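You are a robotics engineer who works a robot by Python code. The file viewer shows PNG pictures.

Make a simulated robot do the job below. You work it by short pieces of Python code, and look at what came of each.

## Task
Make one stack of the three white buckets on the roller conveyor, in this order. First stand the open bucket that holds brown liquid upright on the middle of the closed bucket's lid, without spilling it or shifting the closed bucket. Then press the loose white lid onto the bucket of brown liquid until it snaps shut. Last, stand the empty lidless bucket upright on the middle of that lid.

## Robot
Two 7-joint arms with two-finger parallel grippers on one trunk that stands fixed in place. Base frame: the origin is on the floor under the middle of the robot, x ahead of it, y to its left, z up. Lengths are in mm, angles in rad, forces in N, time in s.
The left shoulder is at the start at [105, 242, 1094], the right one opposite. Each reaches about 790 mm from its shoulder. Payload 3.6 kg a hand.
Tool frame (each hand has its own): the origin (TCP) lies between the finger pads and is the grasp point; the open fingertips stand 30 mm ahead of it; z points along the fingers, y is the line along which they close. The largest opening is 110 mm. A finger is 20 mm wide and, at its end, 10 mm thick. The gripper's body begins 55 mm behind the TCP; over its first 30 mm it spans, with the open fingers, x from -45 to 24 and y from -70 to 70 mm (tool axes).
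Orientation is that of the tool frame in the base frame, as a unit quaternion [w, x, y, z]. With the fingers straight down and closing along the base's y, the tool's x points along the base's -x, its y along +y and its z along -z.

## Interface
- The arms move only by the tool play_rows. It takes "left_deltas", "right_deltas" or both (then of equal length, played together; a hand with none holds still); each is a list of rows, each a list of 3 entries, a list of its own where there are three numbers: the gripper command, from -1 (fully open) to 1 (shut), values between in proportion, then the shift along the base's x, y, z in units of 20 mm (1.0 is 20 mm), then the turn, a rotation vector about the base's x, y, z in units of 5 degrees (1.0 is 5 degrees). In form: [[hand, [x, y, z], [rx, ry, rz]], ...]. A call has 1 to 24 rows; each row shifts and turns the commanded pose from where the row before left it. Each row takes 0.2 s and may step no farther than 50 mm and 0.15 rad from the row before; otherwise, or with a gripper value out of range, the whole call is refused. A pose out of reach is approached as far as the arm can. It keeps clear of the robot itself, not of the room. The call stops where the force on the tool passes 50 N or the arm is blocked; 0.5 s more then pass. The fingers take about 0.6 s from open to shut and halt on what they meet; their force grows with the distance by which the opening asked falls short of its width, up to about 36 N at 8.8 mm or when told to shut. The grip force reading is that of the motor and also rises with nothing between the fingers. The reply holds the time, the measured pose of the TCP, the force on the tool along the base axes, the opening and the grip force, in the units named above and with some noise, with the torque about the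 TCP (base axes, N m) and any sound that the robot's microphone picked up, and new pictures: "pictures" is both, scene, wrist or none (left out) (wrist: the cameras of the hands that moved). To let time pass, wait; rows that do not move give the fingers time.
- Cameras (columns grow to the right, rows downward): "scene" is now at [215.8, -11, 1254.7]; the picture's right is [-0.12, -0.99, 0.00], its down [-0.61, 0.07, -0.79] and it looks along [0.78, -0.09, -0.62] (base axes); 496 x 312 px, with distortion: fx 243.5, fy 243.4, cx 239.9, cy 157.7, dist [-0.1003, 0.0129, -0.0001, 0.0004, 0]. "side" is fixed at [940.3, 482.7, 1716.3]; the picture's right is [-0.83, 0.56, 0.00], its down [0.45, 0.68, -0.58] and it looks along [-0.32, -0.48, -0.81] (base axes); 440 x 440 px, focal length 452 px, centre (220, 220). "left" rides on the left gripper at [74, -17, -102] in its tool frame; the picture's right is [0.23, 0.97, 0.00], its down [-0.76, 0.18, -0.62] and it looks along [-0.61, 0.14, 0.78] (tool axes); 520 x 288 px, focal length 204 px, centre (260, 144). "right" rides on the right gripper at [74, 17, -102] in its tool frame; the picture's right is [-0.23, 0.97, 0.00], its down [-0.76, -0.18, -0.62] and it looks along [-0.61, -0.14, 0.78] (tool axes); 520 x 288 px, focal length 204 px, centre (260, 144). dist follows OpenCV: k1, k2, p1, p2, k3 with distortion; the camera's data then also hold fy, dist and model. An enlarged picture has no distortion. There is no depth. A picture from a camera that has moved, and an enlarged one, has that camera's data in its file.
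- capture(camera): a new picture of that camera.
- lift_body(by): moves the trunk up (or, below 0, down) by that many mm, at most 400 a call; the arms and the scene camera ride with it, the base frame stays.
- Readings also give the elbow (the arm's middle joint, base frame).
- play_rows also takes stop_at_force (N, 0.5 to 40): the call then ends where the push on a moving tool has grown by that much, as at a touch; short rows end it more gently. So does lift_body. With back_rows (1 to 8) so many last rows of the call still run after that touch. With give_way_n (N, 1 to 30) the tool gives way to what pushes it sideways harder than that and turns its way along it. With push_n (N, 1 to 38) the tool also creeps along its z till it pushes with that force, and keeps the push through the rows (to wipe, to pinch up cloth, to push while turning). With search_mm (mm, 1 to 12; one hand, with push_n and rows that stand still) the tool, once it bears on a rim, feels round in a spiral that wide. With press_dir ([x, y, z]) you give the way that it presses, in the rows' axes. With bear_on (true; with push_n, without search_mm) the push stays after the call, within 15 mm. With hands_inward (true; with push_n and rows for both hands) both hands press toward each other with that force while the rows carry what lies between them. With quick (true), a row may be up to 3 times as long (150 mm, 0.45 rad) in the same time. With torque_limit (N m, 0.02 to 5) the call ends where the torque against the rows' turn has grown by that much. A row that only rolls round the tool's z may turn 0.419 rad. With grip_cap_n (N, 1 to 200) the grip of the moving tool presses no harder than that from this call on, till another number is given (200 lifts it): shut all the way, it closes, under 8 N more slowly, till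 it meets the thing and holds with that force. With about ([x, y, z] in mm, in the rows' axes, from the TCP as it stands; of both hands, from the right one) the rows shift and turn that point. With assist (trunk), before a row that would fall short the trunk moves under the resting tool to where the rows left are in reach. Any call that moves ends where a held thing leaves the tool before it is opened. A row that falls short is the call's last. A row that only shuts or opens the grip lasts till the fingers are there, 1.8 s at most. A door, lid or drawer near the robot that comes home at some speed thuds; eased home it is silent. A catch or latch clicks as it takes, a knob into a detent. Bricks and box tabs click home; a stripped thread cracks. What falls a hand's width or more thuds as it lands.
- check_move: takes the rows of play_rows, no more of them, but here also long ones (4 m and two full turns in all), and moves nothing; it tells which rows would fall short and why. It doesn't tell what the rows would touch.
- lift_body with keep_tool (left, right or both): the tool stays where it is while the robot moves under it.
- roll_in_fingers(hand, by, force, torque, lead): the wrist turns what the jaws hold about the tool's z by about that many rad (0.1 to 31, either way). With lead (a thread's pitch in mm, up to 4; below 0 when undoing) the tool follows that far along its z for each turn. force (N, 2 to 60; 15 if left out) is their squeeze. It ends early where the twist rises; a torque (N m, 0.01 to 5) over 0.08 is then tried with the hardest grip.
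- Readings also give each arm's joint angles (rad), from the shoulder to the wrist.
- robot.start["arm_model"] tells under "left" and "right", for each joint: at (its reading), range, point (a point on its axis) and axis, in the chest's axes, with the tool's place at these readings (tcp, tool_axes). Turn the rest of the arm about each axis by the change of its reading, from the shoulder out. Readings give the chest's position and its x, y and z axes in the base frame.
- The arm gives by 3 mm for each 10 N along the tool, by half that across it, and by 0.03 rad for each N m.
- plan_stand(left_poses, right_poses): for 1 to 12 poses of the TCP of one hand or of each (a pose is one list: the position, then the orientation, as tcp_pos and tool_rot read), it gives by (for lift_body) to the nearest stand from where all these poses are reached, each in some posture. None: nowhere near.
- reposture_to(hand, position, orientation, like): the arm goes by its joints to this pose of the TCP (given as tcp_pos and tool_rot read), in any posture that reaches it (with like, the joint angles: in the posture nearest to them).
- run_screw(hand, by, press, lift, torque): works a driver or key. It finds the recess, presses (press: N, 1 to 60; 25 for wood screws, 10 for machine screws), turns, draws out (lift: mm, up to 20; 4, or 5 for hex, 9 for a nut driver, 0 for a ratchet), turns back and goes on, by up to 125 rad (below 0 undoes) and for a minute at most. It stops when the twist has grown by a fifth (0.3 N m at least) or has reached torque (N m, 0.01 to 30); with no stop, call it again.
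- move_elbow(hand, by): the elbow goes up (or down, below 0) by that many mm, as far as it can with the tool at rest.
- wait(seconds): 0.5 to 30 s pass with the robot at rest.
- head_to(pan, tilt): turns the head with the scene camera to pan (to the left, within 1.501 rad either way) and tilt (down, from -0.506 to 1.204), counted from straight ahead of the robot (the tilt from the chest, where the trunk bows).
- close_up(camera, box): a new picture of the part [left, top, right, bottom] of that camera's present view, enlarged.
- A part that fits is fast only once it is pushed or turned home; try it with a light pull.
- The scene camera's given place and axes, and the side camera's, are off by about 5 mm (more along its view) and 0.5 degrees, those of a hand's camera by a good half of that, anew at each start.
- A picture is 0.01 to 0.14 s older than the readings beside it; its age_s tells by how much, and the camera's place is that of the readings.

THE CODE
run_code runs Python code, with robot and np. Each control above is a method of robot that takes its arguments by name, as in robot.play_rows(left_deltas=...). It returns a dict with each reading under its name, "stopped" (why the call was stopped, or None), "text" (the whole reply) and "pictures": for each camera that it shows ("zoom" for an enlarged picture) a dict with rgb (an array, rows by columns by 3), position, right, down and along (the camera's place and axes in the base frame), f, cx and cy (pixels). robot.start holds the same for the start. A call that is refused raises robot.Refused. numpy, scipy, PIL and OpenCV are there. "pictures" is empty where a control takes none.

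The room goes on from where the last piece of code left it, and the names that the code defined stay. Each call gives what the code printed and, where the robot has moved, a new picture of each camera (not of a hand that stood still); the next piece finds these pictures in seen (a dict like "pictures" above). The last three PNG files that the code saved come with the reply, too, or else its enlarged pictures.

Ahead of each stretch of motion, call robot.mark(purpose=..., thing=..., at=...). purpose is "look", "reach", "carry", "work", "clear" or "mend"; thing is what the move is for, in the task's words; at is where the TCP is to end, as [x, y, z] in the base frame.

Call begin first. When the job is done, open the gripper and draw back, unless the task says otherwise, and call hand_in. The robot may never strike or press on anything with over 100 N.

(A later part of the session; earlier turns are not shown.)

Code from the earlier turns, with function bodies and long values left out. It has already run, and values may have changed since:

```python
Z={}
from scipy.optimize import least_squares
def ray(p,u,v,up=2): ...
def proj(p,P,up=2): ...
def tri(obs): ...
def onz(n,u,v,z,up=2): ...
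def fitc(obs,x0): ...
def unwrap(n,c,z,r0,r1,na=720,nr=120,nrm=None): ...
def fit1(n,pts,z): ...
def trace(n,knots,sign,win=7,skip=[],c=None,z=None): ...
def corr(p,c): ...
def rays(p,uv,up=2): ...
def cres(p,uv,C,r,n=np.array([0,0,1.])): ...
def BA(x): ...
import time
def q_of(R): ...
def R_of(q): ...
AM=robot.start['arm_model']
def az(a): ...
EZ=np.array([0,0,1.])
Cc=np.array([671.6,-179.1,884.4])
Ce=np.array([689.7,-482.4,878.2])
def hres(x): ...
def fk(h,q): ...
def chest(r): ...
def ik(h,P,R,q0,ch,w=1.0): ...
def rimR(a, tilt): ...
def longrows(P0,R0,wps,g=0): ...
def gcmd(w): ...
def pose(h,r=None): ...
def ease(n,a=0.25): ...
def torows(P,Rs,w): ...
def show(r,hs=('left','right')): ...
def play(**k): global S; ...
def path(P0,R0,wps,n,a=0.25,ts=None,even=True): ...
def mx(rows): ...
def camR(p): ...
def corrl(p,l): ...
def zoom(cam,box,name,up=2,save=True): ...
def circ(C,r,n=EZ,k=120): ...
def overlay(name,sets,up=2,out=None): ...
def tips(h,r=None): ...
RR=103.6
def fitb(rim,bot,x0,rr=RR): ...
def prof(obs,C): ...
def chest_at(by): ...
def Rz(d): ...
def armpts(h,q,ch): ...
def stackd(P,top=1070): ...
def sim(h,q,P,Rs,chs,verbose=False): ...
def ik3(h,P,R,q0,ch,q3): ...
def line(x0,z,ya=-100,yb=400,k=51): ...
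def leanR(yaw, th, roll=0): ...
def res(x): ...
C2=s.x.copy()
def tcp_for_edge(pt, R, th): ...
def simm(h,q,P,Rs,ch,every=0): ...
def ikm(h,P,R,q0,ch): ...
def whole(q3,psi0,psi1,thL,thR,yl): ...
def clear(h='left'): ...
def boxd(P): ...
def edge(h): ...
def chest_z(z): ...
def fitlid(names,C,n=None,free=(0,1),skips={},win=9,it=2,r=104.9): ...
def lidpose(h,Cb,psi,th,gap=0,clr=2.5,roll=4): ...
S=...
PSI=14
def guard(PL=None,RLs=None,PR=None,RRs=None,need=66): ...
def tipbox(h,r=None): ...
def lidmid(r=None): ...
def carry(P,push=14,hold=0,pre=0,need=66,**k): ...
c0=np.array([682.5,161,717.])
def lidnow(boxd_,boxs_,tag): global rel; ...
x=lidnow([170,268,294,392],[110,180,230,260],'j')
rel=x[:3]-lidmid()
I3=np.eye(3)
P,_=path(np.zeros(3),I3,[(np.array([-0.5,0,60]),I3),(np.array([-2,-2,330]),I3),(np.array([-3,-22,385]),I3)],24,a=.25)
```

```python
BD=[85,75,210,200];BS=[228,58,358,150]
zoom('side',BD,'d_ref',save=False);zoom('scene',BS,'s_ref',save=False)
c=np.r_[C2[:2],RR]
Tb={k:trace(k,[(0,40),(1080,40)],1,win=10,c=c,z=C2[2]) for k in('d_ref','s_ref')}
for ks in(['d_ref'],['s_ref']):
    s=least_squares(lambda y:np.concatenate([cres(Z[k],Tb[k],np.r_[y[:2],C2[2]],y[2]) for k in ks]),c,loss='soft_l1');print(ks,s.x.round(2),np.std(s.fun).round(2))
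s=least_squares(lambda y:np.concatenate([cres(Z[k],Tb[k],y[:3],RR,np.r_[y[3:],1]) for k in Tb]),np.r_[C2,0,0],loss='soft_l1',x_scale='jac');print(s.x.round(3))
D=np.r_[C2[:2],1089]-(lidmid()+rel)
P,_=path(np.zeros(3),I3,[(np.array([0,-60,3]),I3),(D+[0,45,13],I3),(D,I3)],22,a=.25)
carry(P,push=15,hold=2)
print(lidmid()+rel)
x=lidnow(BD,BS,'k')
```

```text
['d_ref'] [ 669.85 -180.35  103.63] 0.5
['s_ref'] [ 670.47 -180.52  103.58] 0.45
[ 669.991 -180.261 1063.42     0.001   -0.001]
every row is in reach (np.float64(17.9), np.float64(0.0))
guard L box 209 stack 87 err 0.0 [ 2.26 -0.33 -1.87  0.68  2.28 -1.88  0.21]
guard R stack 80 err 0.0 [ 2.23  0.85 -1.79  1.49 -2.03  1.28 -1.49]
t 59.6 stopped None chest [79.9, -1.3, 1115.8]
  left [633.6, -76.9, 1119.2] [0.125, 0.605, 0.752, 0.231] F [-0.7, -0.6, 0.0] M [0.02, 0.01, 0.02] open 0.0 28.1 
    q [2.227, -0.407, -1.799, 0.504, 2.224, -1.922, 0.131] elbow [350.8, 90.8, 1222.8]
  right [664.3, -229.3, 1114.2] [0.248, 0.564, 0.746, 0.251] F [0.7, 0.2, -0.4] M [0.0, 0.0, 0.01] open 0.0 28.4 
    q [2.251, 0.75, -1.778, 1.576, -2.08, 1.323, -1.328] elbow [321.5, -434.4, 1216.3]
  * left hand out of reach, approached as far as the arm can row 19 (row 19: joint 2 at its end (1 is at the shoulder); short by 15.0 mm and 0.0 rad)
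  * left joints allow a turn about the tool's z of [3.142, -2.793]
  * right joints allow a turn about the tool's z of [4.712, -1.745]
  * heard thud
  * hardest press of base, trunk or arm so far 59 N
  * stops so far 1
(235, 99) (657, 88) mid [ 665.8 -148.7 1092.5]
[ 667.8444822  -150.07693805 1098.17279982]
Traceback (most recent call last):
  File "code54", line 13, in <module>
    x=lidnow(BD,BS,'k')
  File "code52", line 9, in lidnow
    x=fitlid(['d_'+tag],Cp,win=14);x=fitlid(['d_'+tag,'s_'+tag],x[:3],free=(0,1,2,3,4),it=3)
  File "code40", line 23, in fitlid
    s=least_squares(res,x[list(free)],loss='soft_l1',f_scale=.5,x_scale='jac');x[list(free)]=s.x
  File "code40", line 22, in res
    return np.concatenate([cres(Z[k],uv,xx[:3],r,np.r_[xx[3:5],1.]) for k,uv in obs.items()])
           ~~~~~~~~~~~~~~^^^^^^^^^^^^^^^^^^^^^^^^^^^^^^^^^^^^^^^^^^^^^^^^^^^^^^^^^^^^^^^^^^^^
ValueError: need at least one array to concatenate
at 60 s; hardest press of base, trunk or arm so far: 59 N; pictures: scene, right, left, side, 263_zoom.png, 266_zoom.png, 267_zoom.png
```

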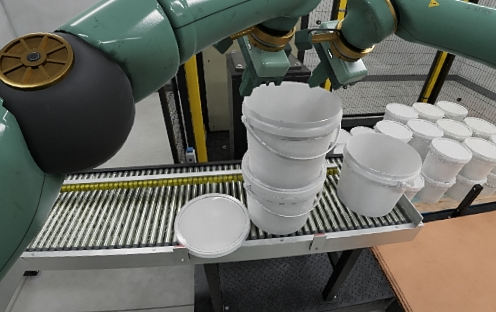

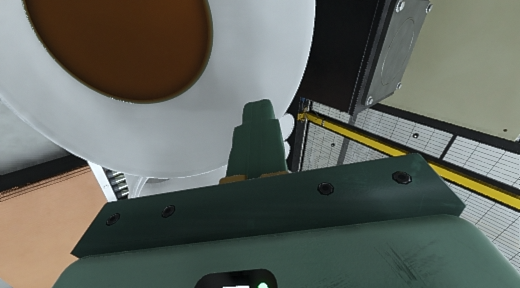

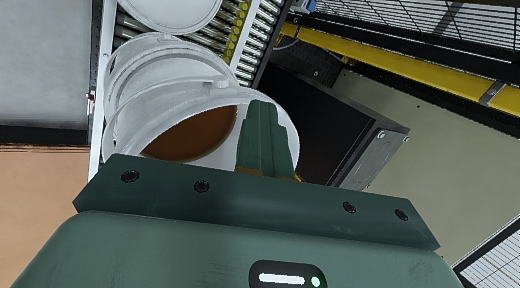

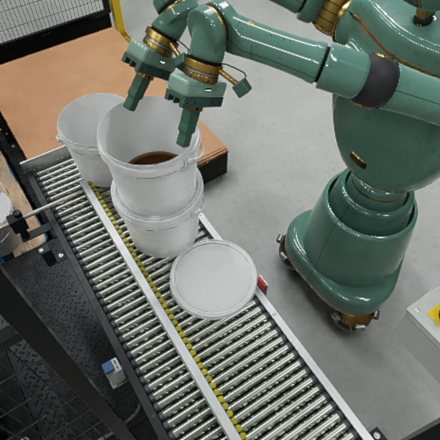

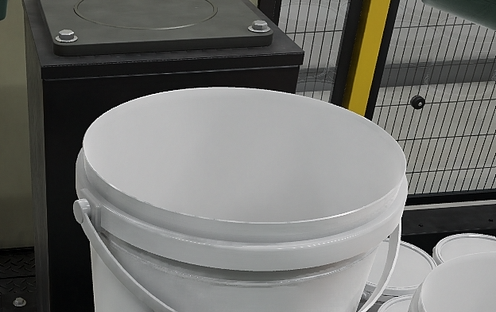

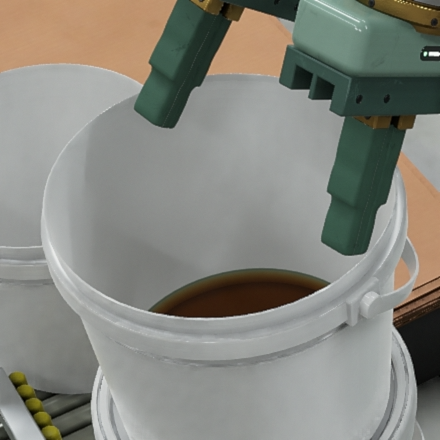

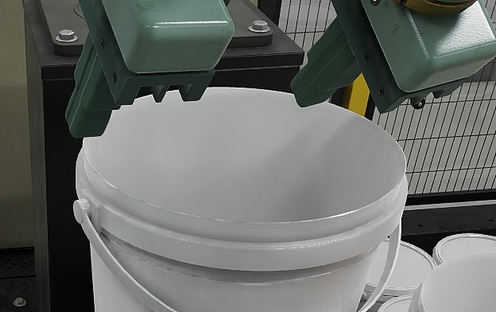

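```python
zoom('side',[155,222,275,342],'d_m',save=False);zoom('scene',[160,180,270,265],'s_m',save=False)
c0=onz('side',213*2,278*2,712.3);print(c0)
x=fitlid(['d_m'],c0,win=20,it=3);x=fitlid(['d_m','s_m'],x[:3],free=(0,1,2,3,4),it=3)
for n in('d_m','s_m'):overlay(n,[circ(x[:3],104.9,np.r_[x[3:],1]),circ(Cc,104.9)])
Cd3=x[:3].copy()
zoom('side',[50,80,230,260],'d_st',save=False);fitlid(['d_st'],Cc);overlay('d_st',[circ(C2,RR),circ(Cc,104.9),circ(Ce,RR)])
```

```text
[649.73005494  27.88655784 712.3       ]
['d_m'] [651.742  29.674 712.3     0.      0.   ] rms 1.96 {'d_m': 39}
['d_m', 's_m'] [650.959  28.553 713.5    -0.011  -0.034] rms 1.0 {'d_m': 34, 's_m': 35}
['d_st'] [ 671.563 -179.219  884.4      0.       0.   ] rms 0.23 {'d_st': 52}
at 60 s; hardest press of base, trunk or arm so far: 59 N; pictures: d_m.png, s_m.png, d_st.png
```

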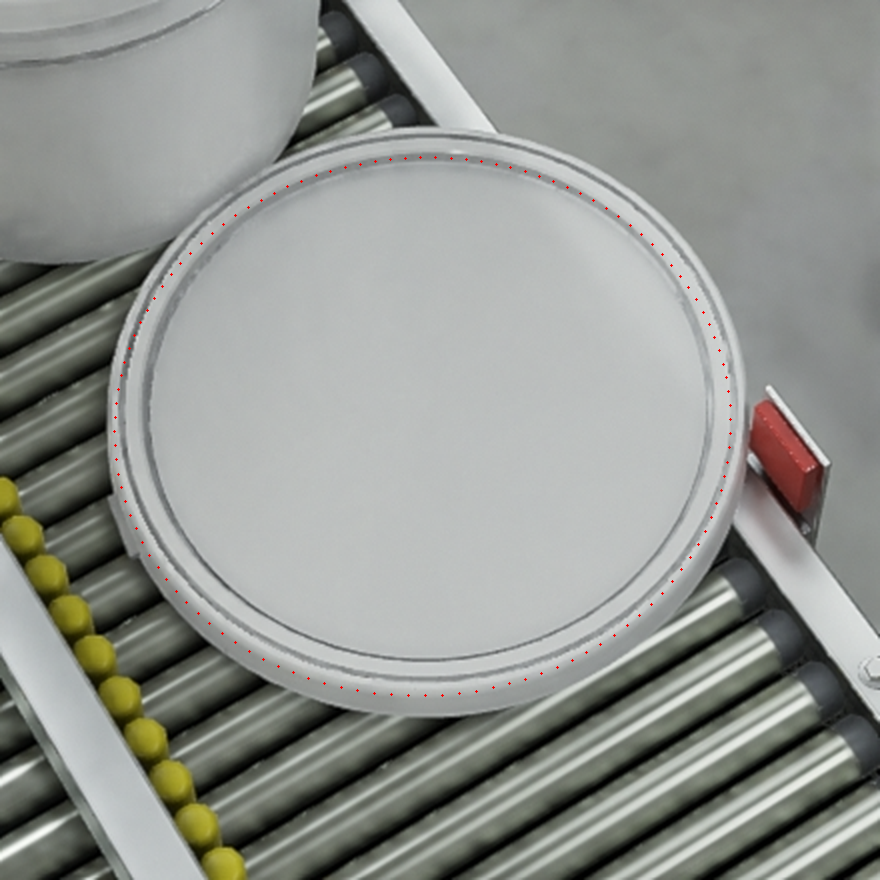

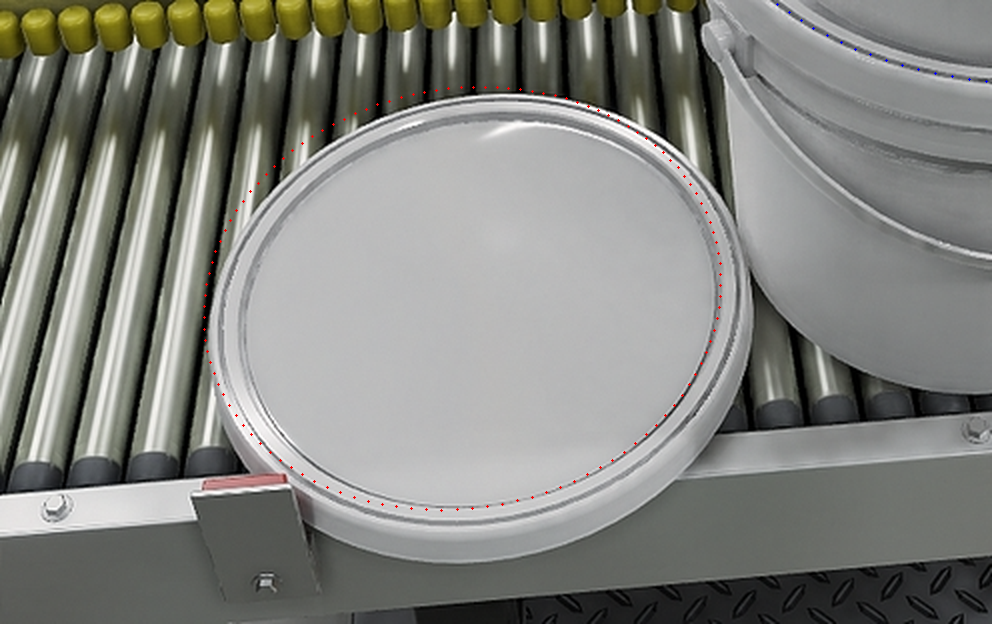

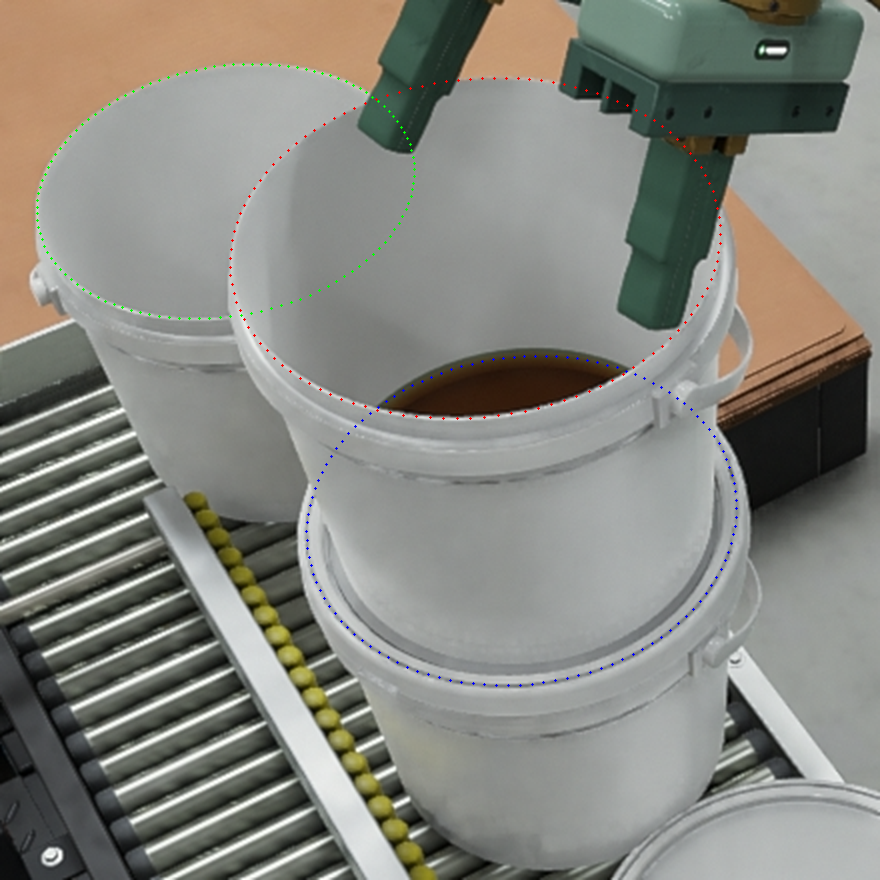

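```python
x=fitlid(['d_m'],np.array([646,22.5,712.3]),win=12,it=3);x=fitlid(['d_m','s_m'],x[:3],free=(0,1,2,3,4),it=3);Cd3=x[:3].copy()
for n in('d_m','s_m'):overlay(n,[circ(x[:3],104.9,np.r_[x[3:],1]),line(564.9,696.4)])
ch=chest(S);qR=np.array(S['right_joint angles']);qL=np.array(S['left_joint angles'])
def pinch(Ctop,al,rt=103,th=90):
    R=leanR(al,th,90);return np.array(Ctop)-8*EZ-rt*az(al)-30*R[:,2],R
for al,al2 in((5,30),(18,40),(18,55)):
    print('=====',al,al2)
    Pg,Rg2=pinch(Cd3,al);Ps,Rs2=pinch(np.r_[C2[:2],1080],al2)
    P,Rs=path(*pose('right'),[(np.array([560,-130,1135]),leanR(20,45,90)),(np.array([500,-30,1000]),leanR(25,60,90)),(Pg-45*az(al)+50*EZ,Rg2),(Pg-30*az(al),Rg2),(Pg,Rg2)],30,a=.01)
    o=simm('right',qR,P,Rs,ch,5)
    P,Rs=path(Pg,Rg2,[(Pg+[0,40,50],Rg2),(Pg+[10,50,300],leanR((al+al2)/2,90,90)),pinch([660,60,1105],al2),(Ps+20*EZ,Rs2),(Ps,Rs2)],30,a=.01)
    o=simm('right',o[-1][0],P,Rs,ch,5)
```

```text
['d_m'] [645.133  22.731 712.3     0.      0.   ] rms 0.19 {'d_m': 89}
['d_m', 's_m'] [645.168  22.56  712.072   0.005  -0.001] rms 0.21 {'d_m': 90, 's_m': 89}
===== 5 30
right [ 664. -229. 1114.] [ 2.25  0.75 -1.78  1.58 -2.08  1.32 -1.32] 0.0 [ 324. -435. 1216.] box 657 stack 87
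right [ 578. -151. 1135.] [ 2.32  0.77 -1.7   1.92 -2.12  1.38 -1.05] 0.0 [ 311. -440. 1231.] box 597 stack 107
right [ 523.  -71. 1085.] [ 2.23  0.68 -1.71  2.21 -2.45  1.33 -0.61] 0.0 [ 337. -416. 1218.] box 504 stack 103
right [497. -26. 985.] [ 2.39  0.44 -2.21  2.39 -2.86  1.44  0.01] 62.9 [ 350. -354. 1262.] box 488 stack 119
right [479.  -6. 892.] [ 2.47 -0.4  -2.57  2.13 -2.86  1.36  0.85] 46.8 [ 332. -107. 1270.] box 403 stack 154
right [469.   5. 792.] [ 2.07 -0.4  -2.57  1.87 -2.86  1.65  0.66] 94.5 [ 375. -107. 1166.] box 374 stack 165
right [513.  11. 704.] [ 1.74 -0.4  -2.57  1.43 -2.86  1.61  0.46] 108.3 [ 378. -107. 1073.] box 327 stack 169
right [513.  11. 704.] [ 1.74 -0.4  -2.57  1.43 -2.86  1.61  0.46] 108.3 [ 378. -107. 1073.] box 327 stack 169
right [513.  55. 808.] [ 2.06 -0.4  -2.57  1.69 -2.86  1.49  0.62] 91.7 [ 376. -107. 1163.] box 351 stack 156
right [518.  60. 925.] [ 2.45 -0.4  -2.57  1.91 -2.86  1.31  0.81] 68.6 [ 335. -107. 1265.] box 367 stack 141
right [ 528.   53. 1036.] [ 2.84 -0.4  -2.57  2.02 -2.86  1.05  1.03] 47.2 [ 261. -107. 1343.] box 384 stack 139
right [ 547.  -27. 1097.] [ 2.97 -0.34 -2.57  2.18 -2.86  1.03  1.07] 62.6 [ 232. -124. 1369.] box 423 stack 130
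right [ 552. -147. 1096.] [ 0.93  0.84 -0.62  2.34  0.58 -0.93  2.62] 0.0 [ 261. -463.  959.] box 581 stack 55
right [ 555. -247. 1072.] [ 0.67  1.19 -0.44  2.26  0.55 -0.44  2.54] 0.0 [ 178. -528. 1008.] box 657 stack 72
===== 18 40
right [ 664. -229. 1114.] [ 2.25  0.75 -1.78  1.58 -2.08  1.32 -1.32] 0.0 [ 324. -435. 1216.] box 657 stack 87
right [ 579. -153. 1135.] [ 2.32  0.77 -1.7   1.92 -2.12  1.38 -1.06] 0.0 [ 311. -441. 1231.] box 599 stack 106
right [ 525.  -70. 1091.] [ 2.24  0.67 -1.7   2.19 -2.42  1.34 -0.64] 0.0 [ 337. -413. 1223.] box 505 stack 105
right [499. -30. 993.] [ 2.97  0.02 -2.57  2.35 -2.86  0.7   0.93] 55.7 [ 241. -233. 1390.] box 470 stack 128
right [484. -31. 895.] [ 2.53 -0.4  -2.57  2.19 -2.86  1.33  0.88] 47.0 [ 323. -107. 1283.] box 411 stack 155
right [476. -32. 790.] [ 2.16 -0.4  -2.57  1.97 -2.86  1.6   0.68] 96.2 [ 370. -107. 1189.] box 388 stack 168
right [519. -19. 704.] [ 1.81 -0.4  -2.57  1.53 -2.86  1.56  0.45] 108.9 [ 380. -107. 1094.] box 335 stack 174
right [519. -19. 704.] [ 1.81 -0.4  -2.57  1.53 -2.86  1.56  0.45] 108.9 [ 380. -107. 1094.] box 335 stack 174
right [519.  26. 807.] [ 2.13 -0.4  -2.57  1.77 -2.86  1.42  0.63] 93.3 [ 372. -107. 1182.] box 356 stack 160
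right [523.  31. 923.] [ 2.52 -0.4  -2.57  1.97 -2.86  1.24  0.84] 70.8 [ 325. -107. 1280.] box 370 stack 144
right [ 535.   26. 1035.] [ 2.97 -0.4  -2.57  2.1  -2.86  1.13  1.24] 75.6 [ 229. -107. 1362.] box 413 stack 136
right [ 560.  -49. 1097.] [-1.15  2.29  1.45  2.13  0.56 -0.58  3.  ] 31.5 [ 323. -458. 1153.] box 516 stack 69
right [ 566. -168. 1096.] [-1.15  1.96  1.38  2.17  0.35 -0.29  3.  ] 15.4 [ 241. -521. 1134.] box 619 stack 50
right [ 568. -266. 1072.] [-1.15  1.76  1.22  2.07  1.38  0.18  1.63] 0.0 [ 184. -545. 1118.] box 657 stack 72
===== 18 55
right [ 664. -229. 1114.] [ 2.25  0.75 -1.78  1.58 -2.08  1.32 -1.32] 0.0 [ 324. -435. 1216.] box 657 stack 87
right [ 579. -153. 1135.] [ 2.32  0.77 -1.7   1.92 -2.12  1.38 -1.06] 0.0 [ 311. -441. 1231.] box 599 stack 106
right [ 525.  -70. 1091.] [ 2.24  0.67 -1.7   2.19 -2.42  1.34 -0.64] 0.0 [ 337. -413. 1223.] box 505 stack 105
right [499. -30. 993.] [ 2.97  0.02 -2.57  2.35 -2.86  0.7   0.93] 55.7 [ 241. -233. 1390.] box 470 stack 128
right [484. -31. 895.] [ 2.53 -0.4  -2.57  2.19 -2.86  1.33  0.88] 47.0 [ 323. -107. 1283.] box 411 stack 155
right [476. -32. 790.] [ 2.16 -0.4  -2.57  1.97 -2.86  1.6   0.68] 96.2 [ 370. -107. 1189.] box 388 stack 168
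right [519. -19. 704.] [ 1.81 -0.4  -2.57  1.53 -2.86  1.56  0.45] 108.9 [ 380. -107. 1094.] box 335 stack 174
right [519. -19. 704.] [ 1.81 -0.4  -2.57  1.53 -2.86  1.56  0.45] 108.9 [ 380. -107. 1094.] box 335 stack 174
right [519.  26. 814.] [ 2.16 -0.4  -2.57  1.78 -2.86  1.41  0.64] 92.1 [ 370. -107. 1190.] box 357 stack 159
right [524.  31. 934.] [ 2.57 -0.4  -2.57  1.98 -2.86  1.16  0.87] 70.3 [ 316. -107. 1292.] box 368 stack 145
right [ 541.   21. 1040.] [ 2.97 -0.4  -2.57  2.09 -2.86  1.06  1.29] 106.8 [ 229. -107. 1362.] box 406 stack 139
right [ 585.  -57. 1097.] [ 0.81 -0.03 -0.08  1.98 -2.58  1.43 -2.43] 0.0 [ 298. -232.  870.] box 519 stack 34
right [ 591. -183. 1096.] [ 0.82  0.2   0.16  1.91 -2.3   1.56 -2.59] 0.0 [ 296. -309.  877.] box 640 stack 27
right [ 594. -289. 1072.] [ 0.8   0.37  0.32  1.71 -2.09  1.66 -2.83] 0.0 [ 279. -364.  886.] box 657 stack 72
at 60 s; hardest press of base, trunk or arm so far: 59 N; pictures: d_m.png, s_m.png
```

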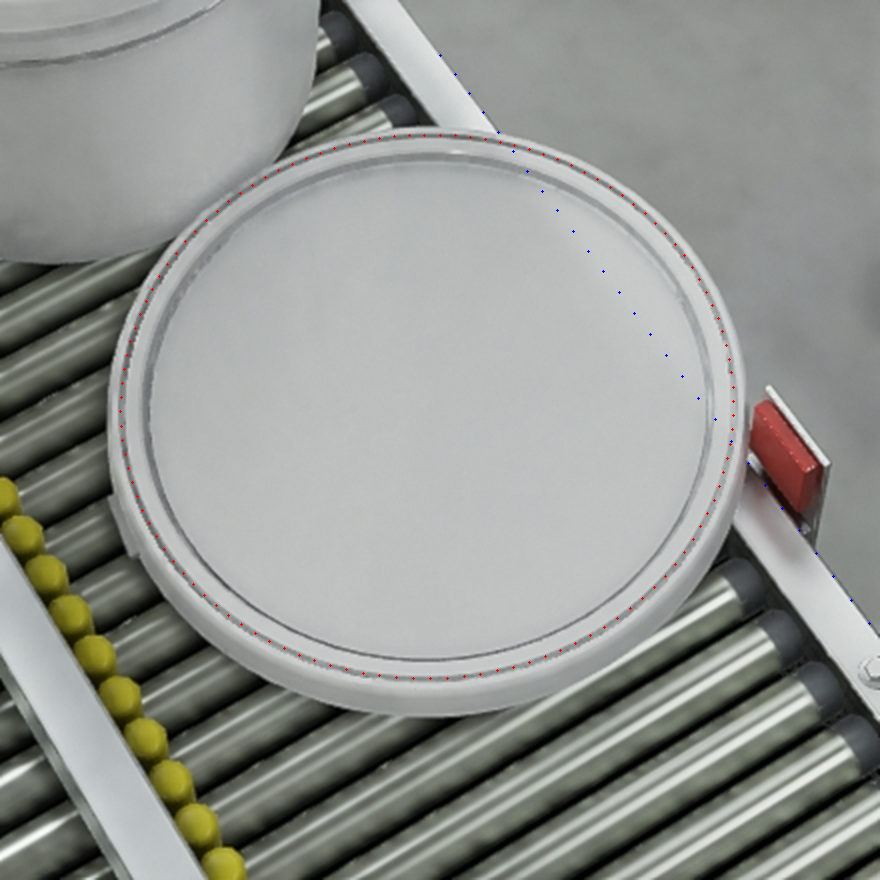

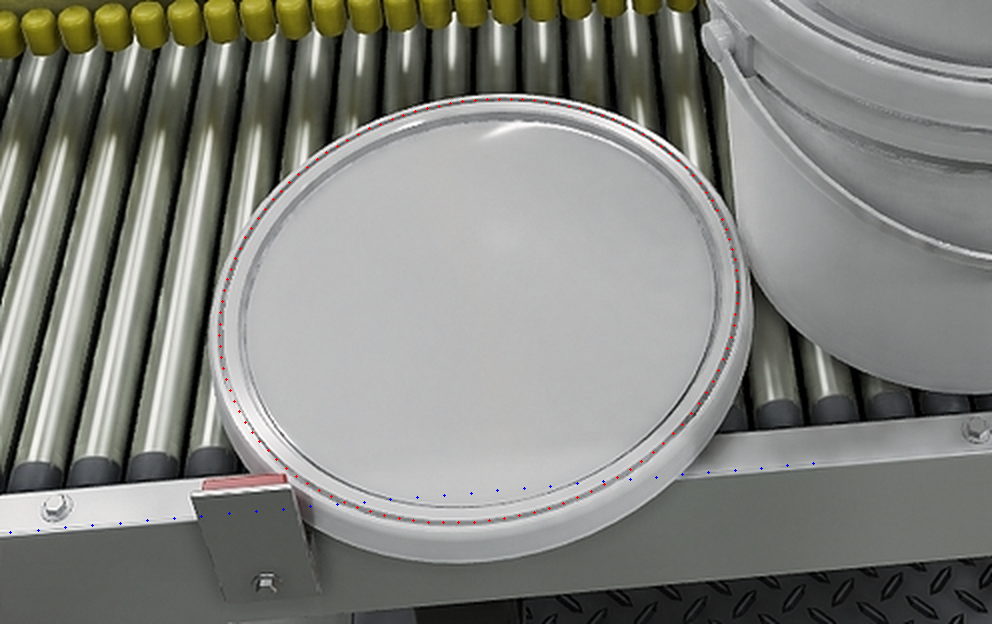

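```python
rgR=np.array(AM['right']['range'])
def marg(q):return np.minimum(q-rgR[:,0],rgR[:,1]-q)
def pinch(Ctop,al,rt=103,roll=90):
    R=leanR(al,90,roll);return np.array(Ctop)-8*EZ-rt*az(al)-30*R[:,2],R
t0=time.time();cands=[]
for roll in(90,-90):
  for al,al2 in((12,45),):
    Pg,Rg2=pinch(Cd3,al,roll=roll)
    for q3 in(-1.4,-1.0,-0.6,-0.2):
      sols=[]
      for q5,q6 in((0,-1.2),(-2.5,1.2),(2.5,1.2),(-1,-1.2)):
        for q7 in(-2,0,2):
            q,e,el=ik3('right',Pg,Rg2,np.array([.5,.2,q3,1.3,q5,q6,q7]),ch,q3)
            if e<.5 and not any(np.abs(q-s_).max()<.1 for s_ in sols):sols.append(q)
      for q in sols:
        wp=[pinch(Cd3+[22,18,35],al,roll=roll),pinch([685,65,820],al+5,roll=roll),pinch([700,70,1000],al+12,roll=roll),pinch([700,50,1105],al+18,roll=roll),pinch(np.r_[C2[:2],1100],al2,roll=roll),pinch(np.r_[C2[:2],1078],al2,roll=roll)]
        P,Rs=path(Pg,Rg2,wp,20,a=.01);o=simm('right',q,P,Rs,ch)
        M=np.array([marg(x[0]) for x in o]).min(0)
        print(roll,q.round(2),'->',o[-1][0].round(2),'err',round(max(x[1] for x in o),1),'marg',M.round(2),'min|q6|',round(min(abs(x[0][5]) for x in o),2),o[0][2],o[-1][2])
print(time.time()-t0)
```

```text
90 [ 0.63  0.23 -1.4   1.33 -0.98 -1.23 -2.39] -> [ 1.08  1.33 -0.89  1.96 -0.41  0.25 -3.  ] err 0.0 marg [1.24 0.6  1.02 0.34 1.88 1.61 0.  ] min|q6| 0.03 [ 226. -285.  828.] [ 184. -540. 1062.]
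90 [ 0.62  0.23 -1.4   1.33  1.48  1.23  0.07] -> [ 1.08  1.33 -0.89  1.96  2.86 -0.25  0.26] err 0.0 marg [1.13 0.6  0.9  0.34 0.   1.64 2.22] min|q6| 0.03 [ 226. -285.  828.] [ 184. -540. 1062.]
90 [ 0.38  0.13 -1.    1.33 -1.41 -0.89 -2.53] -> [ 1.08  1.33 -0.89  1.96 -0.41  0.25 -3.  ] err 0.0 marg [1.24 0.48 1.02 0.34 1.46 1.61 0.  ] min|q6| 0.03 [ 164. -259.  806.] [ 184. -540. 1062.]
90 [ 0.38  0.13 -1.    1.33  1.27  0.89  0.15] -> [ 1.08  1.33 -0.89  1.96  2.86 -0.25  0.26] err 0.0 marg [1.13 0.47 0.9  0.34 0.   1.69 1.86] min|q6| 0.03 [ 164. -259.  805.] [ 184. -540. 1062.]
90 [ 0.17 -0.07 -0.6   1.33 -2.02 -0.55 -2.45] -> [ 0.58  0.85 -0.04  1.96 -1.65  0.8  -2.34] err 88.3 marg [1.28 0.   1.69 0.16 0.   1.72 0.  ] min|q6| 0.03 [ 108. -205.  801.] [ 199. -477.  929.]
90 [ 0.17 -0.07 -0.6   1.33  0.84  0.55  0.41] -> [ 0.7   0.25  0.38  1.96  1.79 -1.6   1.44] err 0.0 marg [1.28 0.   1.97 0.34 1.07 1.26 1.37] min|q6| 0.03 [ 108. -205.  801.] [ 261. -330.  858.]
90 [ 0.05 -0.35 -0.2   1.33 -0.27  0.38  1.26] -> [ 0.7   0.25  0.38  1.96  1.79 -1.6   1.44] err 0.0 marg [1.2  0.   2.19 0.34 1.07 1.26 1.37] min|q6| 0.01 [  78. -129.  820.] [ 261. -330.  858.]
-90 [ 0.63  0.23 -1.4   1.33 -0.98 -1.23  0.75] -> [ 1.87  1.37 -1.8   1.96  0.51  0.28 -0.71] err 0.0 marg [1.02 0.6  0.76 0.34 1.88 1.64 2.25] min|q6| 0.04 [ 226. -285.  828.] [ 189. -543. 1112.]
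-90 [ 0.38  0.13 -1.    1.33 -1.41 -0.89  0.61] -> [ 0.71  1.17 -0.39  1.96  2.21 -0.41 -2.25] err 0.0 marg [1.53 0.48 1.57 0.34 0.65 1.7  0.75] min|q6| 0.17 [ 164. -259.  806.] [ 185. -526. 1007.]
-90 [ 0.38  0.13 -1.    1.33  1.27  0.89 -3.  ] -> [ 0.7   0.25  0.38  1.96  1.79 -1.6  -1.71] err 0.0 marg [1.28 0.   1.57 0.34 1.07 1.26 0.  ] min|q6| 0.03 [ 164. -259.  805.] [ 261. -330.  858.]
-90 [ 0.17 -0.07 -0.6   1.33 -2.02 -0.55  0.69] -> [-0.93  1.8   0.95  1.96 -2.19 -0.34  2.35] err 32.0 marg [0.21 0.   1.53 0.34 0.   1.76 0.65] min|q6| 0.04 [ 108. -205.  801.] [ 193. -541. 1135.]
-90 [ 0.17 -0.07 -0.6   1.33  0.84  0.55 -2.73] -> [ 0.7   0.25  0.38  1.96  1.79 -1.6  -1.71] err 0.0 marg [1.28 0.   1.97 0.34 1.07 1.26 0.  ] min|q6| 0.03 [ 108. -205.  801.] [ 261. -330.  858.]
-90 [ 0.05 -0.35 -0.2   1.33 -0.27  0.38 -1.88] -> [ 0.7   0.25  0.38  1.96  1.79 -1.6  -1.71] err 0.0 marg [1.2  0.   2.19 0.34 1.07 1.26 0.97] min|q6| 0.01 [  78. -129.  820.] [ 261. -330.  858.]
2.8053462505340576
at 60 s; hardest press of base, trunk or arm so far: 59 N; pictures: none, as the robot has not moved
```

```python
for cz in(1115,1165):
  c_=chest_z(cz)
  for al,al2 in((5,15),(10,22),(10,28)):
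    for roll,q0 in((-90,[.7,.2,-1.5,1.3,-.9,-1.2,.75]),):
      for q3 in(-1.4,-1.7):
        Pg,Rg2=pinch(Cd3,al,roll=roll);q,e,el=ik3('right',Pg,Rg2,np.array(q0),c_,q3)
        wp=[pinch(Cd3+[22,18,35],al,roll=roll),pinch([685,65,820],al,roll=roll),pinch([710,70,1000],al,roll=roll),pinch([715,50,1105],al+3,roll=roll),pinch([710,-70,1110],al2-5,roll=roll),pinch(np.r_[C2[:2],1098],al2,roll=roll),pinch(np.r_[C2[:2],1078],al2,roll=roll)]
        P,Rs=path(Pg,Rg2,wp,24,a=.01);o=simm('right',q,P,Rs,c_)
        M=np.array([marg(x[0]) for x in o]).min(0)
        print(cz,al,al2,q.round(2),round(e,1),'->',o[-1][0].round(2),'err',round(max(x[1] for x in o),1),'marg',M.round(2),'|q6|',round(min(abs(x[0][5]) for x in o),2),o[0][2],o[-1][2])
```

```text
1115 5 15 [ 0.61  0.12 -1.4   1.25 -0.89 -1.39  0.76] 0.0 -> [ 0.63  0.84 -0.39  2.44  0.41 -1.1  -0.44] err 0.0 marg [1.76 0.36 1.17 0.07 1.97 1.23 2.24] |q6| 1.1 [ 225. -250.  824.] [ 212. -466.  923.]
1115 5 15 [ 0.8   0.12 -1.7   1.25 -0.56 -1.62  0.93] 0.0 -> [ 1.05  1.14 -0.92  2.44  0.22 -1.09  0.06] err 0.0 marg [1.68 0.48 0.87 0.07 2.3  1.06 2.07] |q6| 1.09 [ 270. -251.  847.] [ 224. -516. 1022.]
1115 10 22 [ 0.61  0.2  -1.4   1.32 -0.95 -1.27  0.75] 0.0 -> [ 0.63  1.04 -0.4   2.37  0.44 -0.79 -0.44] err 0.0 marg [1.77 0.45 1.17 0.13 1.91 1.31 2.26] |q6| 0.79 [ 226. -276.  826.] [ 192. -506.  969.]
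1115 10 22 [ 0.81  0.2  -1.7   1.32 -0.65 -1.51  0.91] 0.0 -> [ 1.08  1.27 -0.95  2.37  0.13 -0.76  0.05] err 0.0 marg [1.65 0.57 0.87 0.13 2.21 1.18 2.09] |q6| 0.76 [ 271. -277.  850.] [ 198. -533. 1049.]
1115 10 28 [ 0.61  0.2  -1.4   1.32 -0.95 -1.27  0.75] 0.0 -> [ 0.64  1.16 -0.41  2.29  0.49 -0.52 -0.53] err 0.0 marg [1.77 0.45 1.17 0.21 1.91 1.31 2.26] |q6| 0.52 [ 226. -276.  826.] [ 180. -524. 1000.]
1115 10 28 [ 0.81  0.2  -1.7   1.32 -0.65 -1.51  0.91] 0.0 -> [ 1.07  1.34 -0.94  2.29  0.07 -0.48  0.  ] err 0.0 marg [1.64 0.57 0.87 0.21 2.21 1.17 2.09] |q6| 0.48 [ 271. -277.  850.] [ 184. -540. 1061.]
1165 5 15 [ 0.55 -0.01 -1.4   0.88 -1.03 -1.33  0.99] 0.0 -> [ 0.55  0.93 -0.58  2.34  0.1  -0.93 -0.24] err 0.0 marg [1.71 0.38 1.17 0.15 1.83 1.38 2.01] |q6| 0.93 [ 212. -209.  877.] [ 187. -482.  988.]
1165 5 15 [ 0.69 -0.01 -1.7   0.88 -0.69 -1.5   1.1 ] 0.0 -> [ 0.98  1.13 -1.1   2.34 -0.05 -1.01  0.2 ] err 0.0 marg [1.81 0.39 0.87 0.15 2.18 1.19 1.9 ] |q6| 1.01 [ 242. -210.  892.] [ 211. -513. 1066.]
1165 10 22 [ 0.55  0.08 -1.4   0.97 -1.11 -1.23  0.98] 0.0 -> [ 0.57  1.07 -0.58  2.28  0.09 -0.64 -0.23] err 0.0 marg [1.71 0.47 1.17 0.21 1.75 1.46 2.02] |q6| 0.64 [ 213. -237.  876.] [ 174. -508. 1023.]
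1165 10 22 [ 0.7   0.08 -1.7   0.97 -0.78 -1.42  1.09] 0.0 -> [ 1.    1.23 -1.1   2.28 -0.17 -0.71  0.23] err 0.0 marg [1.77 0.48 0.87 0.21 2.08 1.31 1.91] |q6| 0.71 [ 246. -238.  893.] [ 191. -527. 1087.]
1165 10 28 [ 0.55  0.08 -1.4   0.97 -1.11 -1.23  0.98] 0.0 -> [ 0.57  1.15 -0.57  2.2   0.1  -0.4  -0.3 ] err 0.0 marg [1.71 0.47 1.17 0.29 1.75 1.46 2.02] |q6| 0.4 [ 213. -237.  876.] [ 167. -520. 1043.]
1165 10 28 [ 0.7   0.08 -1.7   0.97 -0.78 -1.42  1.09] 0.0 -> [ 0.95  1.28 -1.04  2.2  -0.31 -0.44  0.25] err 0.0 marg [1.74 0.48 0.87 0.29 2.08 1.3  1.91] |q6| 0.44 [ 246. -238.  893.] [ 178. -533. 1093.]
at 60 s; hardest press of base, trunk or arm so far: 59 N; pictures: none, as the robot has not moved
```

```python
AL=10;AL2=23;RT=100
Pg,Rg2=pinch(Cd3,AL,rt=RT,roll=-90)
Ppre=Pg-42*az(AL)+6*EZ
qpre,e,el=ik3('right',Ppre,Rg2,np.array([.7,.2,-1.5,1.3,-.9,-1.2,.75]),ch,-1.55);print(Pg,qpre.round(2),e,el)
def handpts(P,R,w=44):
    return np.array([P+R@v for v in[[x,y,30] for x in(-10,10) for y in(-w/2-10,w/2+10)]+[[x,y,-55] for x in(-45,24) for y in(-60,60)]+[[100,17,-110]]])
def convd(P):return np.linalg.norm(np.maximum(0,np.c_[550-P[:,0],P[:,2]-730]),axis=1)
n=12
PLh,RLs=path(*pose('left'),[(np.array([610,40,1135]),pose('left')[1]),(np.array([590,240,1135]),pose('left')[1])],n)
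for W in([540,-200,1130],[500,-190,1110],[480,-170,1080]):
    PRh,RRs=path(*pose('right'),[(np.array([590,-215,1132]),leanR(14,41,90)),(np.array(W,float),leanR(14,36,90))],n)
    o=simm('right',qR,PRh,RRs,ch);q1=o[-1][0];print(W,q1.round(2),round(max(x[1] for x in o),1),[round(stackd(handpts(p,R),1064).min()) for p,R in zip(PRh,RRs)])
    for t in np.linspace(0,1,9):
        q=q1+t*(qpre-q1);p,R,_=fk('right',q);p=ch[1]@p+ch[0];R=ch[1]@R;H=handpts(p,R);print('   ',p.round(),R[:,2].round(2),'stack',stackd(H).min().round(),'conv',convd(H).min().round())
guard(PLh,RLs)
```

```text
[517.14262881  -0.01417482 704.07183383] [ 0.65  0.26 -1.55  1.45 -0.81 -1.46  0.78] 1.1368683772161603e-13 [ 227. -296.  831.]
[540, -200, 1130] [ 2.4   0.89 -1.73  1.99 -2.03  1.54 -1.13] 0.0 [6, 7, 10, 15, 18, 22, 24, 24, 24, 24, 26, 29, 31]
    [ 540. -200. 1130.] [ 0.57  0.14 -0.81] stack 27.0 conv 357.0
    [ 563. -129. 1071.] [ 0.48  0.41 -0.78] stack 0.0 conv 297.0
    [ 571.  -61. 1019.] [ 0.37  0.66 -0.65] stack 0.0 conv 251.0
    [570.  -5. 977.] [ 0.32  0.83 -0.45] stack 0.0 conv 221.0
    [570.  32. 939.] [ 0.37  0.91 -0.21] stack 29.0 conv 163.0
    [569.  48. 896.] [ 0.51  0.86 -0.  ] stack 15.0 conv 94.0
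    [560.  43. 841.] [0.7 0.7 0.1] stack 26.0 conv 42.0
    [532.  22. 776.] [0.88 0.46 0.09] stack 80.0 conv 15.0
    [476.  -7. 710.] [0.98 0.17 0.  ] stack 115.0 conv 43.0
[500, -190, 1110] [ 2.41  0.94 -1.73  2.18 -2.07  1.56 -0.99] 0.0 [6, 8, 12, 18, 22, 24, 24, 23, 24, 32, 45, 43, 41]
    [ 500. -190. 1110.] [ 0.57  0.14 -0.81] stack 35.0 conv 341.0
    [ 520. -119. 1059.] [ 0.44  0.42 -0.79] stack 7.0 conv 288.0
    [ 527.  -51. 1015.] [ 0.32  0.68 -0.67] stack 0.0 conv 251.0
    [531.   4. 981.] [ 0.25  0.86 -0.45] stack 22.0 conv 230.0
    [539.  41. 949.] [ 0.3   0.93 -0.19] stack 46.0 conv 169.0
    [548.  55. 908.] [0.46 0.89 0.02] stack 27.0 conv 105.0
    [549.  48. 852.] [0.68 0.72 0.12] stack 33.0 conv 57.0
    [528.  24. 782.] [0.88 0.47 0.1 ] stack 82.0 conv 22.0
    [476.  -7. 710.] [0.98 0.17 0.  ] stack 115.0 conv 43.0
[480, -170, 1080] [ 2.36  0.91 -1.74  2.29 -2.15  1.54 -0.84] 0.0 [6, 8, 14, 20, 23, 24, 22, 21, 32, 37, 27, 27, 29]
    [ 480. -170. 1080.] [ 0.57  0.14 -0.81] stack 28.0 conv 316.0
    [ 491.  -99. 1032.] [ 0.41  0.43 -0.81] stack 28.0 conv 269.0
    [493. -32. 996.] [ 0.25  0.69 -0.68] stack 28.0 conv 243.0
    [496.  22. 970.] [ 0.18  0.88 -0.45] stack 59.0 conv 218.0
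    [507.  57. 946.] [ 0.24  0.95 -0.18] stack 70.0 conv 164.0
    [524.  68. 911.] [0.42 0.91 0.04] stack 45.0 conv 111.0
    [535.  58. 857.] [0.66 0.74 0.14] stack 45.0 conv 71.0
    [522.  30. 785.] [0.87 0.48 0.11] stack 87.0 conv 26.0
    [476.  -7. 710.] [0.98 0.17 0.  ] stack 115.0 conv 43.0
guard L box 208 stack 98 err 0.0 [ 2.41  0.7  -1.82  1.67  2.13 -1.88  0.17]
at 60 s; hardest press of base, trunk or arm so far: 59 N; pictures: none, as the robot has not moved
```

```python
n=16
for W,thw,back in(([450,-110,1020],25,70),([440,-90,940],25,70),([430,-100,900],25,80),([420,-120,980],20,80)):
    Ppre=Pg-back*az(AL)+10*EZ
    qpre,e,el=ik3('right',Ppre,Rg2,np.array([.7,.2,-1.5,1.3,-.9,-1.2,.75]),ch,-1.55)
    PRh,RRs=path(*pose('right'),[(np.array([590,-215,1135]),leanR(14,38,90)),(np.array([500,-180,1115]),leanR(14,30,90)),(np.array(W,float),leanR(14,thw,90))],n)
    o=simm('right',qR,PRh,RRs,ch);q1=o[-1][0];print(W,q1.round(2),round(max(x[1] for x in o),1),np.array([marg(x[0]) for x in o]).min(0).round(2),[round(stackd(handpts(p,R),1064).min()) for p,R in zip(PRh,RRs)])
    out=[]
    for t in np.linspace(0,1,17):
        q=q1+t*(qpre-q1);p,R,_=fk('right',q);p=ch[1]@p+ch[0];R=ch[1]@R;H=handpts(p,R);out.append([*p,stackd(H).min(),convd(H).min()])
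    print(np.array(out)[::2].round().T)
```

```text
[450, -110, 1020] [ 2.26  0.67 -1.76  2.27 -2.12  1.57 -0.65] 0.0 [0.54 1.07 0.79 0.24 0.74 1.23 1.68] [6, 8, 13, 20, 26, 28, 26, 30, 44, 43, 37, 38, 48, 59, 66, 70, 71]
[[ 450.  443.  432.  431.  446.  471.  492.  488.  448.]
 [-110.  -40.   25.   75.  103.  105.   83.   40.  -12.]
 [1020.  975.  950.  938.  928.  902.  854.  786.  714.]
 [  68.   72.  104.  143.  126.   95.   86.  120.  131.]
 [ 274.  234.  211.  195.  161.  131.   87.   39.   71.]]
[440, -90, 940] [ 2.1   0.57 -1.88  2.31 -2.37  1.51 -0.44] 0.0 [0.55 0.98 0.69 0.19 0.5  1.23 1.68] [6, 8, 15, 23, 28, 26, 32, 49, 38, 37, 49, 61, 70, 71, 75, 77, 78]
[[440. 413. 388. 380. 395. 428. 461. 473. 448.]
 [-90. -22.  41.  91. 121. 123.  98.  49. -12.]
 [940. 900. 885. 887. 892. 882. 845. 784. 714.]
 [ 78. 105. 148. 193. 167. 132. 114. 134. 131.]
 [207. 177. 181. 176. 167. 141. 101.  50.  71.]]
[430, -100, 900] [ 2.01  0.59 -1.95  2.36 -2.51  1.49 -0.37] 0.0 [0.54 0.99 0.61 0.13 0.35 1.23 1.68] [6, 9, 16, 24, 28, 26, 38, 43, 36, 46, 60, 72, 76, 81, 83, 85, 85]
[[ 430.  396.  365.  352.  366.  401.  438.  456.  438.]
 [-100.  -33.   31.   83.  116.  121.   98.   49.  -14.]
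 [ 900.  862.  850.  858.  869.  867.  837.  781.  714.]
 [  85.  115.  162.  209.  184.  149.  130.  148.  138.]
 [ 174.  159.  178.  177.  178.  146.  115.   63.   80.]]
[420, -120, 980] [ 2.2   0.69 -1.81  2.36 -2.14  1.57 -0.59] 0.0 [0.55 1.09 0.76 0.15 0.72 1.22 1.68] [6, 8, 14, 22, 27, 27, 27, 40, 43, 38, 45, 59, 73, 82, 82, 85, 86]
[[ 420.  409.  396.  397.  416.  446.  472.  473.  438.]
 [-120.  -48.   18.   71.  101.  105.   83.   40.  -14.]
 [ 980.  942.  923.  919.  914.  894.  849.  784.  714.]
 [  86.   97.  129.  167.  141.  109.  100.  133.  138.]
 [ 249.  214.  204.  190.  168.  143.   96.   49.   80.]]
at 60 s; hardest press of base, trunk or arm so far: 59 N; pictures: none, as the robot has not moved
```

```python
n=16
Ppre=Pg-70*az(AL)+10*EZ
qpre,e,el=ik3('right',Ppre,Rg2,np.array([.7,.2,-1.5,1.3,-.9,-1.2,.75]),ch,-1.55)
PRh,RRs=path(*pose('right'),[(np.array([590,-215,1137]),leanR(14,38,90)),(np.array([497,-180,1115]),leanR(14,30,90)),(np.array([440,-90,940.]),leanR(14,25,90))],n)
RLn=pose('left')[1]
PLh,RLs=path(*pose('left'),[(np.array([615,40,1137]),RLn),(np.array([590,245,1137]),RLn)],11);PLh=np.vstack([PLh]+[PLh[-1]]*5);RLs+=[RLs[-1]]*5
lr=torows(PLh,RLs,0);rr=torows(PRh,RRs,np.clip(np.linspace(-60,60,n),0,40))
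ck=robot.check_move(left_deltas=lr,right_deltas=rr)['text'];print(ck,mx(lr),mx(rr))
if guard(PLh,RLs,PRh,RRs,need=120) and ck=='every row is in reach':
    robot.mark(purpose='mend',thing='loose white lid',at=Pg.tolist())
    play(left_deltas=lr,right_deltas=rr);print(clear('left'),clear('right'))
```

```text
every row is in reach (np.float64(36.1), np.float64(0.0)) (np.float64(30.7), np.float64(0.042))
guard L box 207 stack 98 err 0.0 [ 2.41  0.71 -1.82  1.67  2.13 -1.88  0.16]
guard R stack 87 err 0.0 [ 2.1   0.57 -1.88  2.31 -2.37  1.51 -0.44]
t 63.2 stopped None chest [79.8, -0.2, 1115.4]
  left [590.5, 243.7, 1136.4] [0.126, 0.605, 0.752, 0.231] F [-0.9, 0.0, -0.9] M [0.0, 0.01, -0.01] open 0.0 27.5 
    q [2.384, 0.703, -1.778, 1.67, 2.136, -1.922, 0.178] elbow [314.1, 421.6, 1247.3]
  right [438.2, -88.1, 940.0] [0.133, 0.602, 0.769, 0.171] F [-0.3, -0.5, -0.4] M [0.0, 0.02, 0.03] open 39.9 0.0 
    q [2.098, 0.578, -1.868, 2.323, -2.365, 1.524, -0.44] elbow [368.4, -388.3, 1187.5]
  * left joints allow a turn about the tool's z of [3.665, -3.142]
  * right joints allow a turn about the tool's z of [3.84, -3.142]
  * hardest press of base, trunk or arm so far 59 N
  * stops so far 1
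(205, 327) (485, 150)
at 63 s; hardest press of base, trunk or arm so far: 59 N; pictures: scene, right, left, side
```

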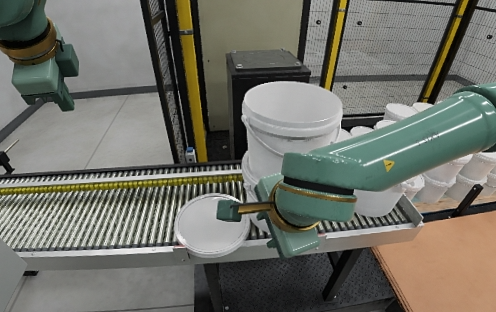

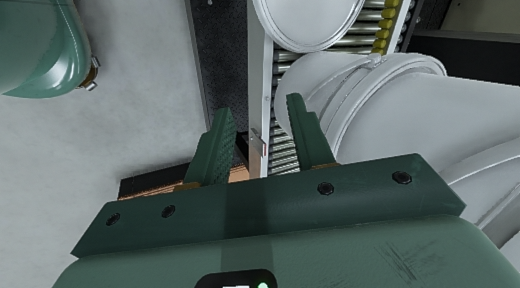

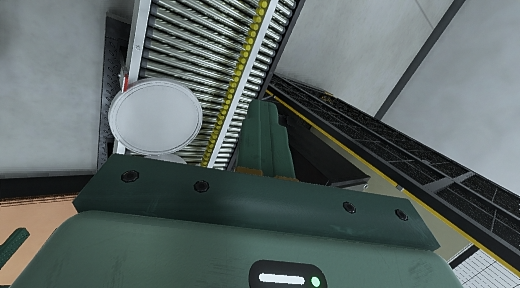

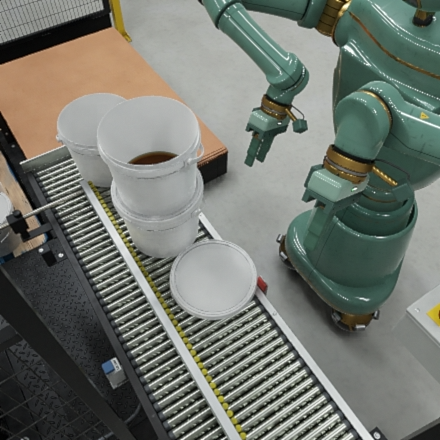

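```python
S=robot.reposture_to(hand='right',position=Ppre.tolist(),orientation=q_of(Rg2),like=qpre.tolist());show(S);print(qpre.round(2),Ppre,clear('left'))
zoom('right',None,'r_n',save=False);overlay('r_n',[circ(Cd3,104.9),circ(Cd3-16*EZ,110.5),tips('right')])
def lidwp(al=AL,al2=AL2):
    k=dict(rt=RT,roll=-90)
    return [pinch(Cd3+[9,7,6],al,**k),pinch(Cd3+[20,20,38],al,**k),pinch([672,62,820],al,**k),pinch([708,70,1000],al,**k),pinch([715,50,1103],al+3,**k),pinch([710,-70,1110],al2-5,**k),pinch(np.r_[C2[:2],1103],al2,**k)]
rows=longrows(*pose('right'),[(Pg,Rg2)]+lidwp()+[pinch(np.r_[C2[:2],1075],AL2,rt=RT,roll=-90),pinch(np.r_[C2[:2],1075],AL2,rt=RT+18,roll=-90)],g=0.5)
print(robot.check_move(right_deltas=rows)['text'])
```

```text
t 67.0 stopped None chest [79.6, -0.2, 1115.7]
  left [590.1, 243.8, 1136.8] [0.126, 0.605, 0.752, 0.231] F [-0.1, 0.4, 0.0] M [-0.02, 0.05, 0.0] open 0.0 28.3 
    q [2.384, 0.705, -1.778, 1.672, 2.136, -1.922, 0.178] elbow [315.0, 421.7, 1247.9]
  right [448.5, -12.2, 713.7] [-0.54, 0.544, -0.454, 0.454] F [-0.2, -1.1, 0.1] M [0.02, 0.01, -0.02] open 39.9 0.0 
    q [0.553, 0.305, -1.494, 1.545, -0.888, -1.449, 0.717] elbow [202.1, -307.4, 822.0]
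  * hardest press of base, trunk or arm so far 59 N
  * stops so far 1
[ 0.59  0.3  -1.55  1.53 -0.84 -1.5   0.76] [448.2060861  -12.16954726 714.07183383] (205, 327)
every row is in reach
at 67 s; hardest press of base, trunk or arm so far: 59 N; pictures: scene, right, side, r_n.png
```

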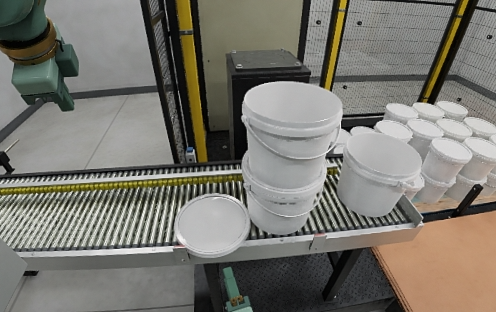

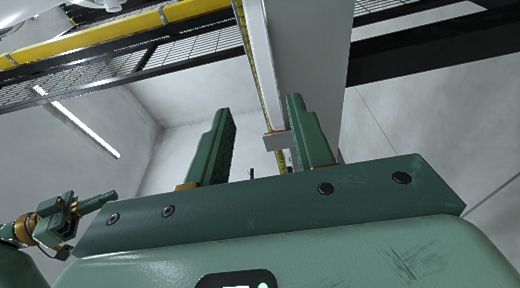

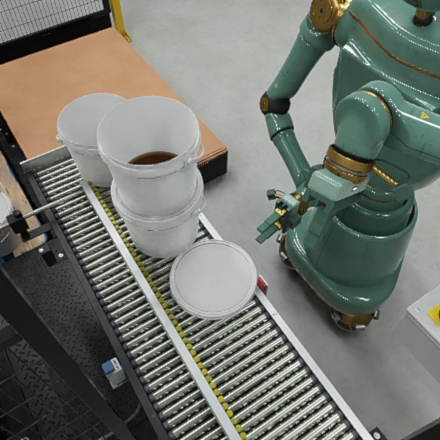

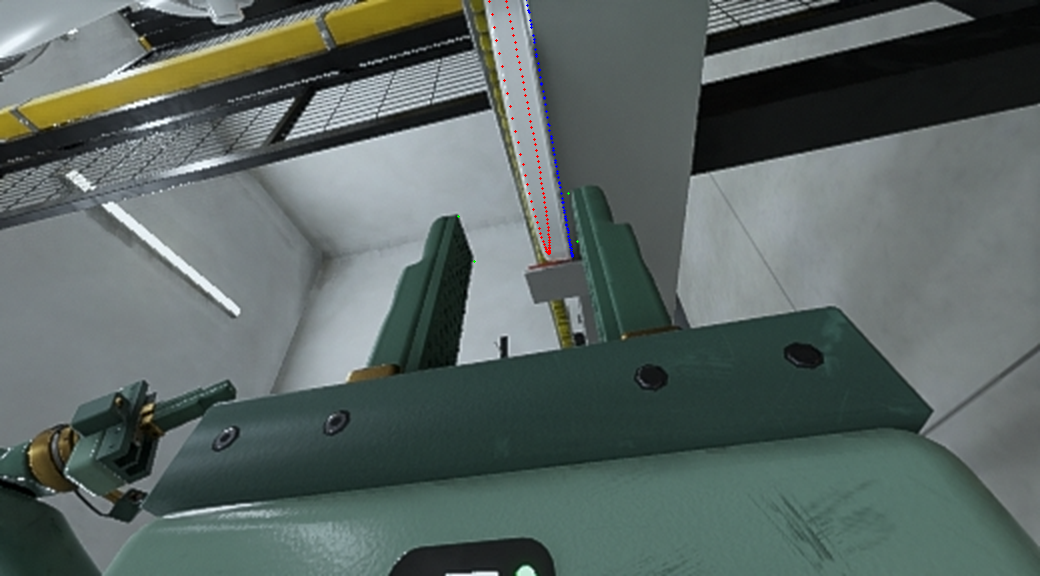

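```python
Pg1=Pg+1.0*EZ
robot.mark(purpose='reach',thing='loose white lid',at=Pg1.tolist())
P,Rs=path(pose('right')[0],Rg2,[(Pg1-25*az(AL),Rg2),(Pg1,Rg2)],7,a=.35)
play(right_deltas=torows(P,Rs,[40,40,40,38,36,34,32]));print(Pg1)
zoom('right',[160,40,360,180],'r_o',save=False);overlay('r_o',[circ(Cd3,104.9,k=240),circ(Cd3-16*EZ,110.5,k=240),tips('right')])
zoom('side',[205,200,295,290],'d_o',save=False);overlay('d_o',[circ(Cd3,104.9),tips('right')])
```

```text
t 69.0 stopped None chest [79.7, -0.2, 1115.7]
  right [517.6, 0.3, 703.7] [-0.542, 0.542, -0.453, 0.456] F [0.1, -0.4, 0.2] M [0.01, 0.01, 0.03] open 31.2 0.1 
    q [0.663, 0.201, -1.454, 1.307, -0.895, -1.314, 0.773] elbow [236.8, -274.3, 834.2]
  * right joints allow a turn about the tool's z of [2.269, -4.538]
  * hardest press of base, trunk or arm so far 59 N
  * stops so far 1
[517.14262881  -0.01417482 705.07183383]
at 69 s; hardest press of base, trunk or arm so far: 59 N; pictures: scene, right, side, r_o.png, d_o.png
```

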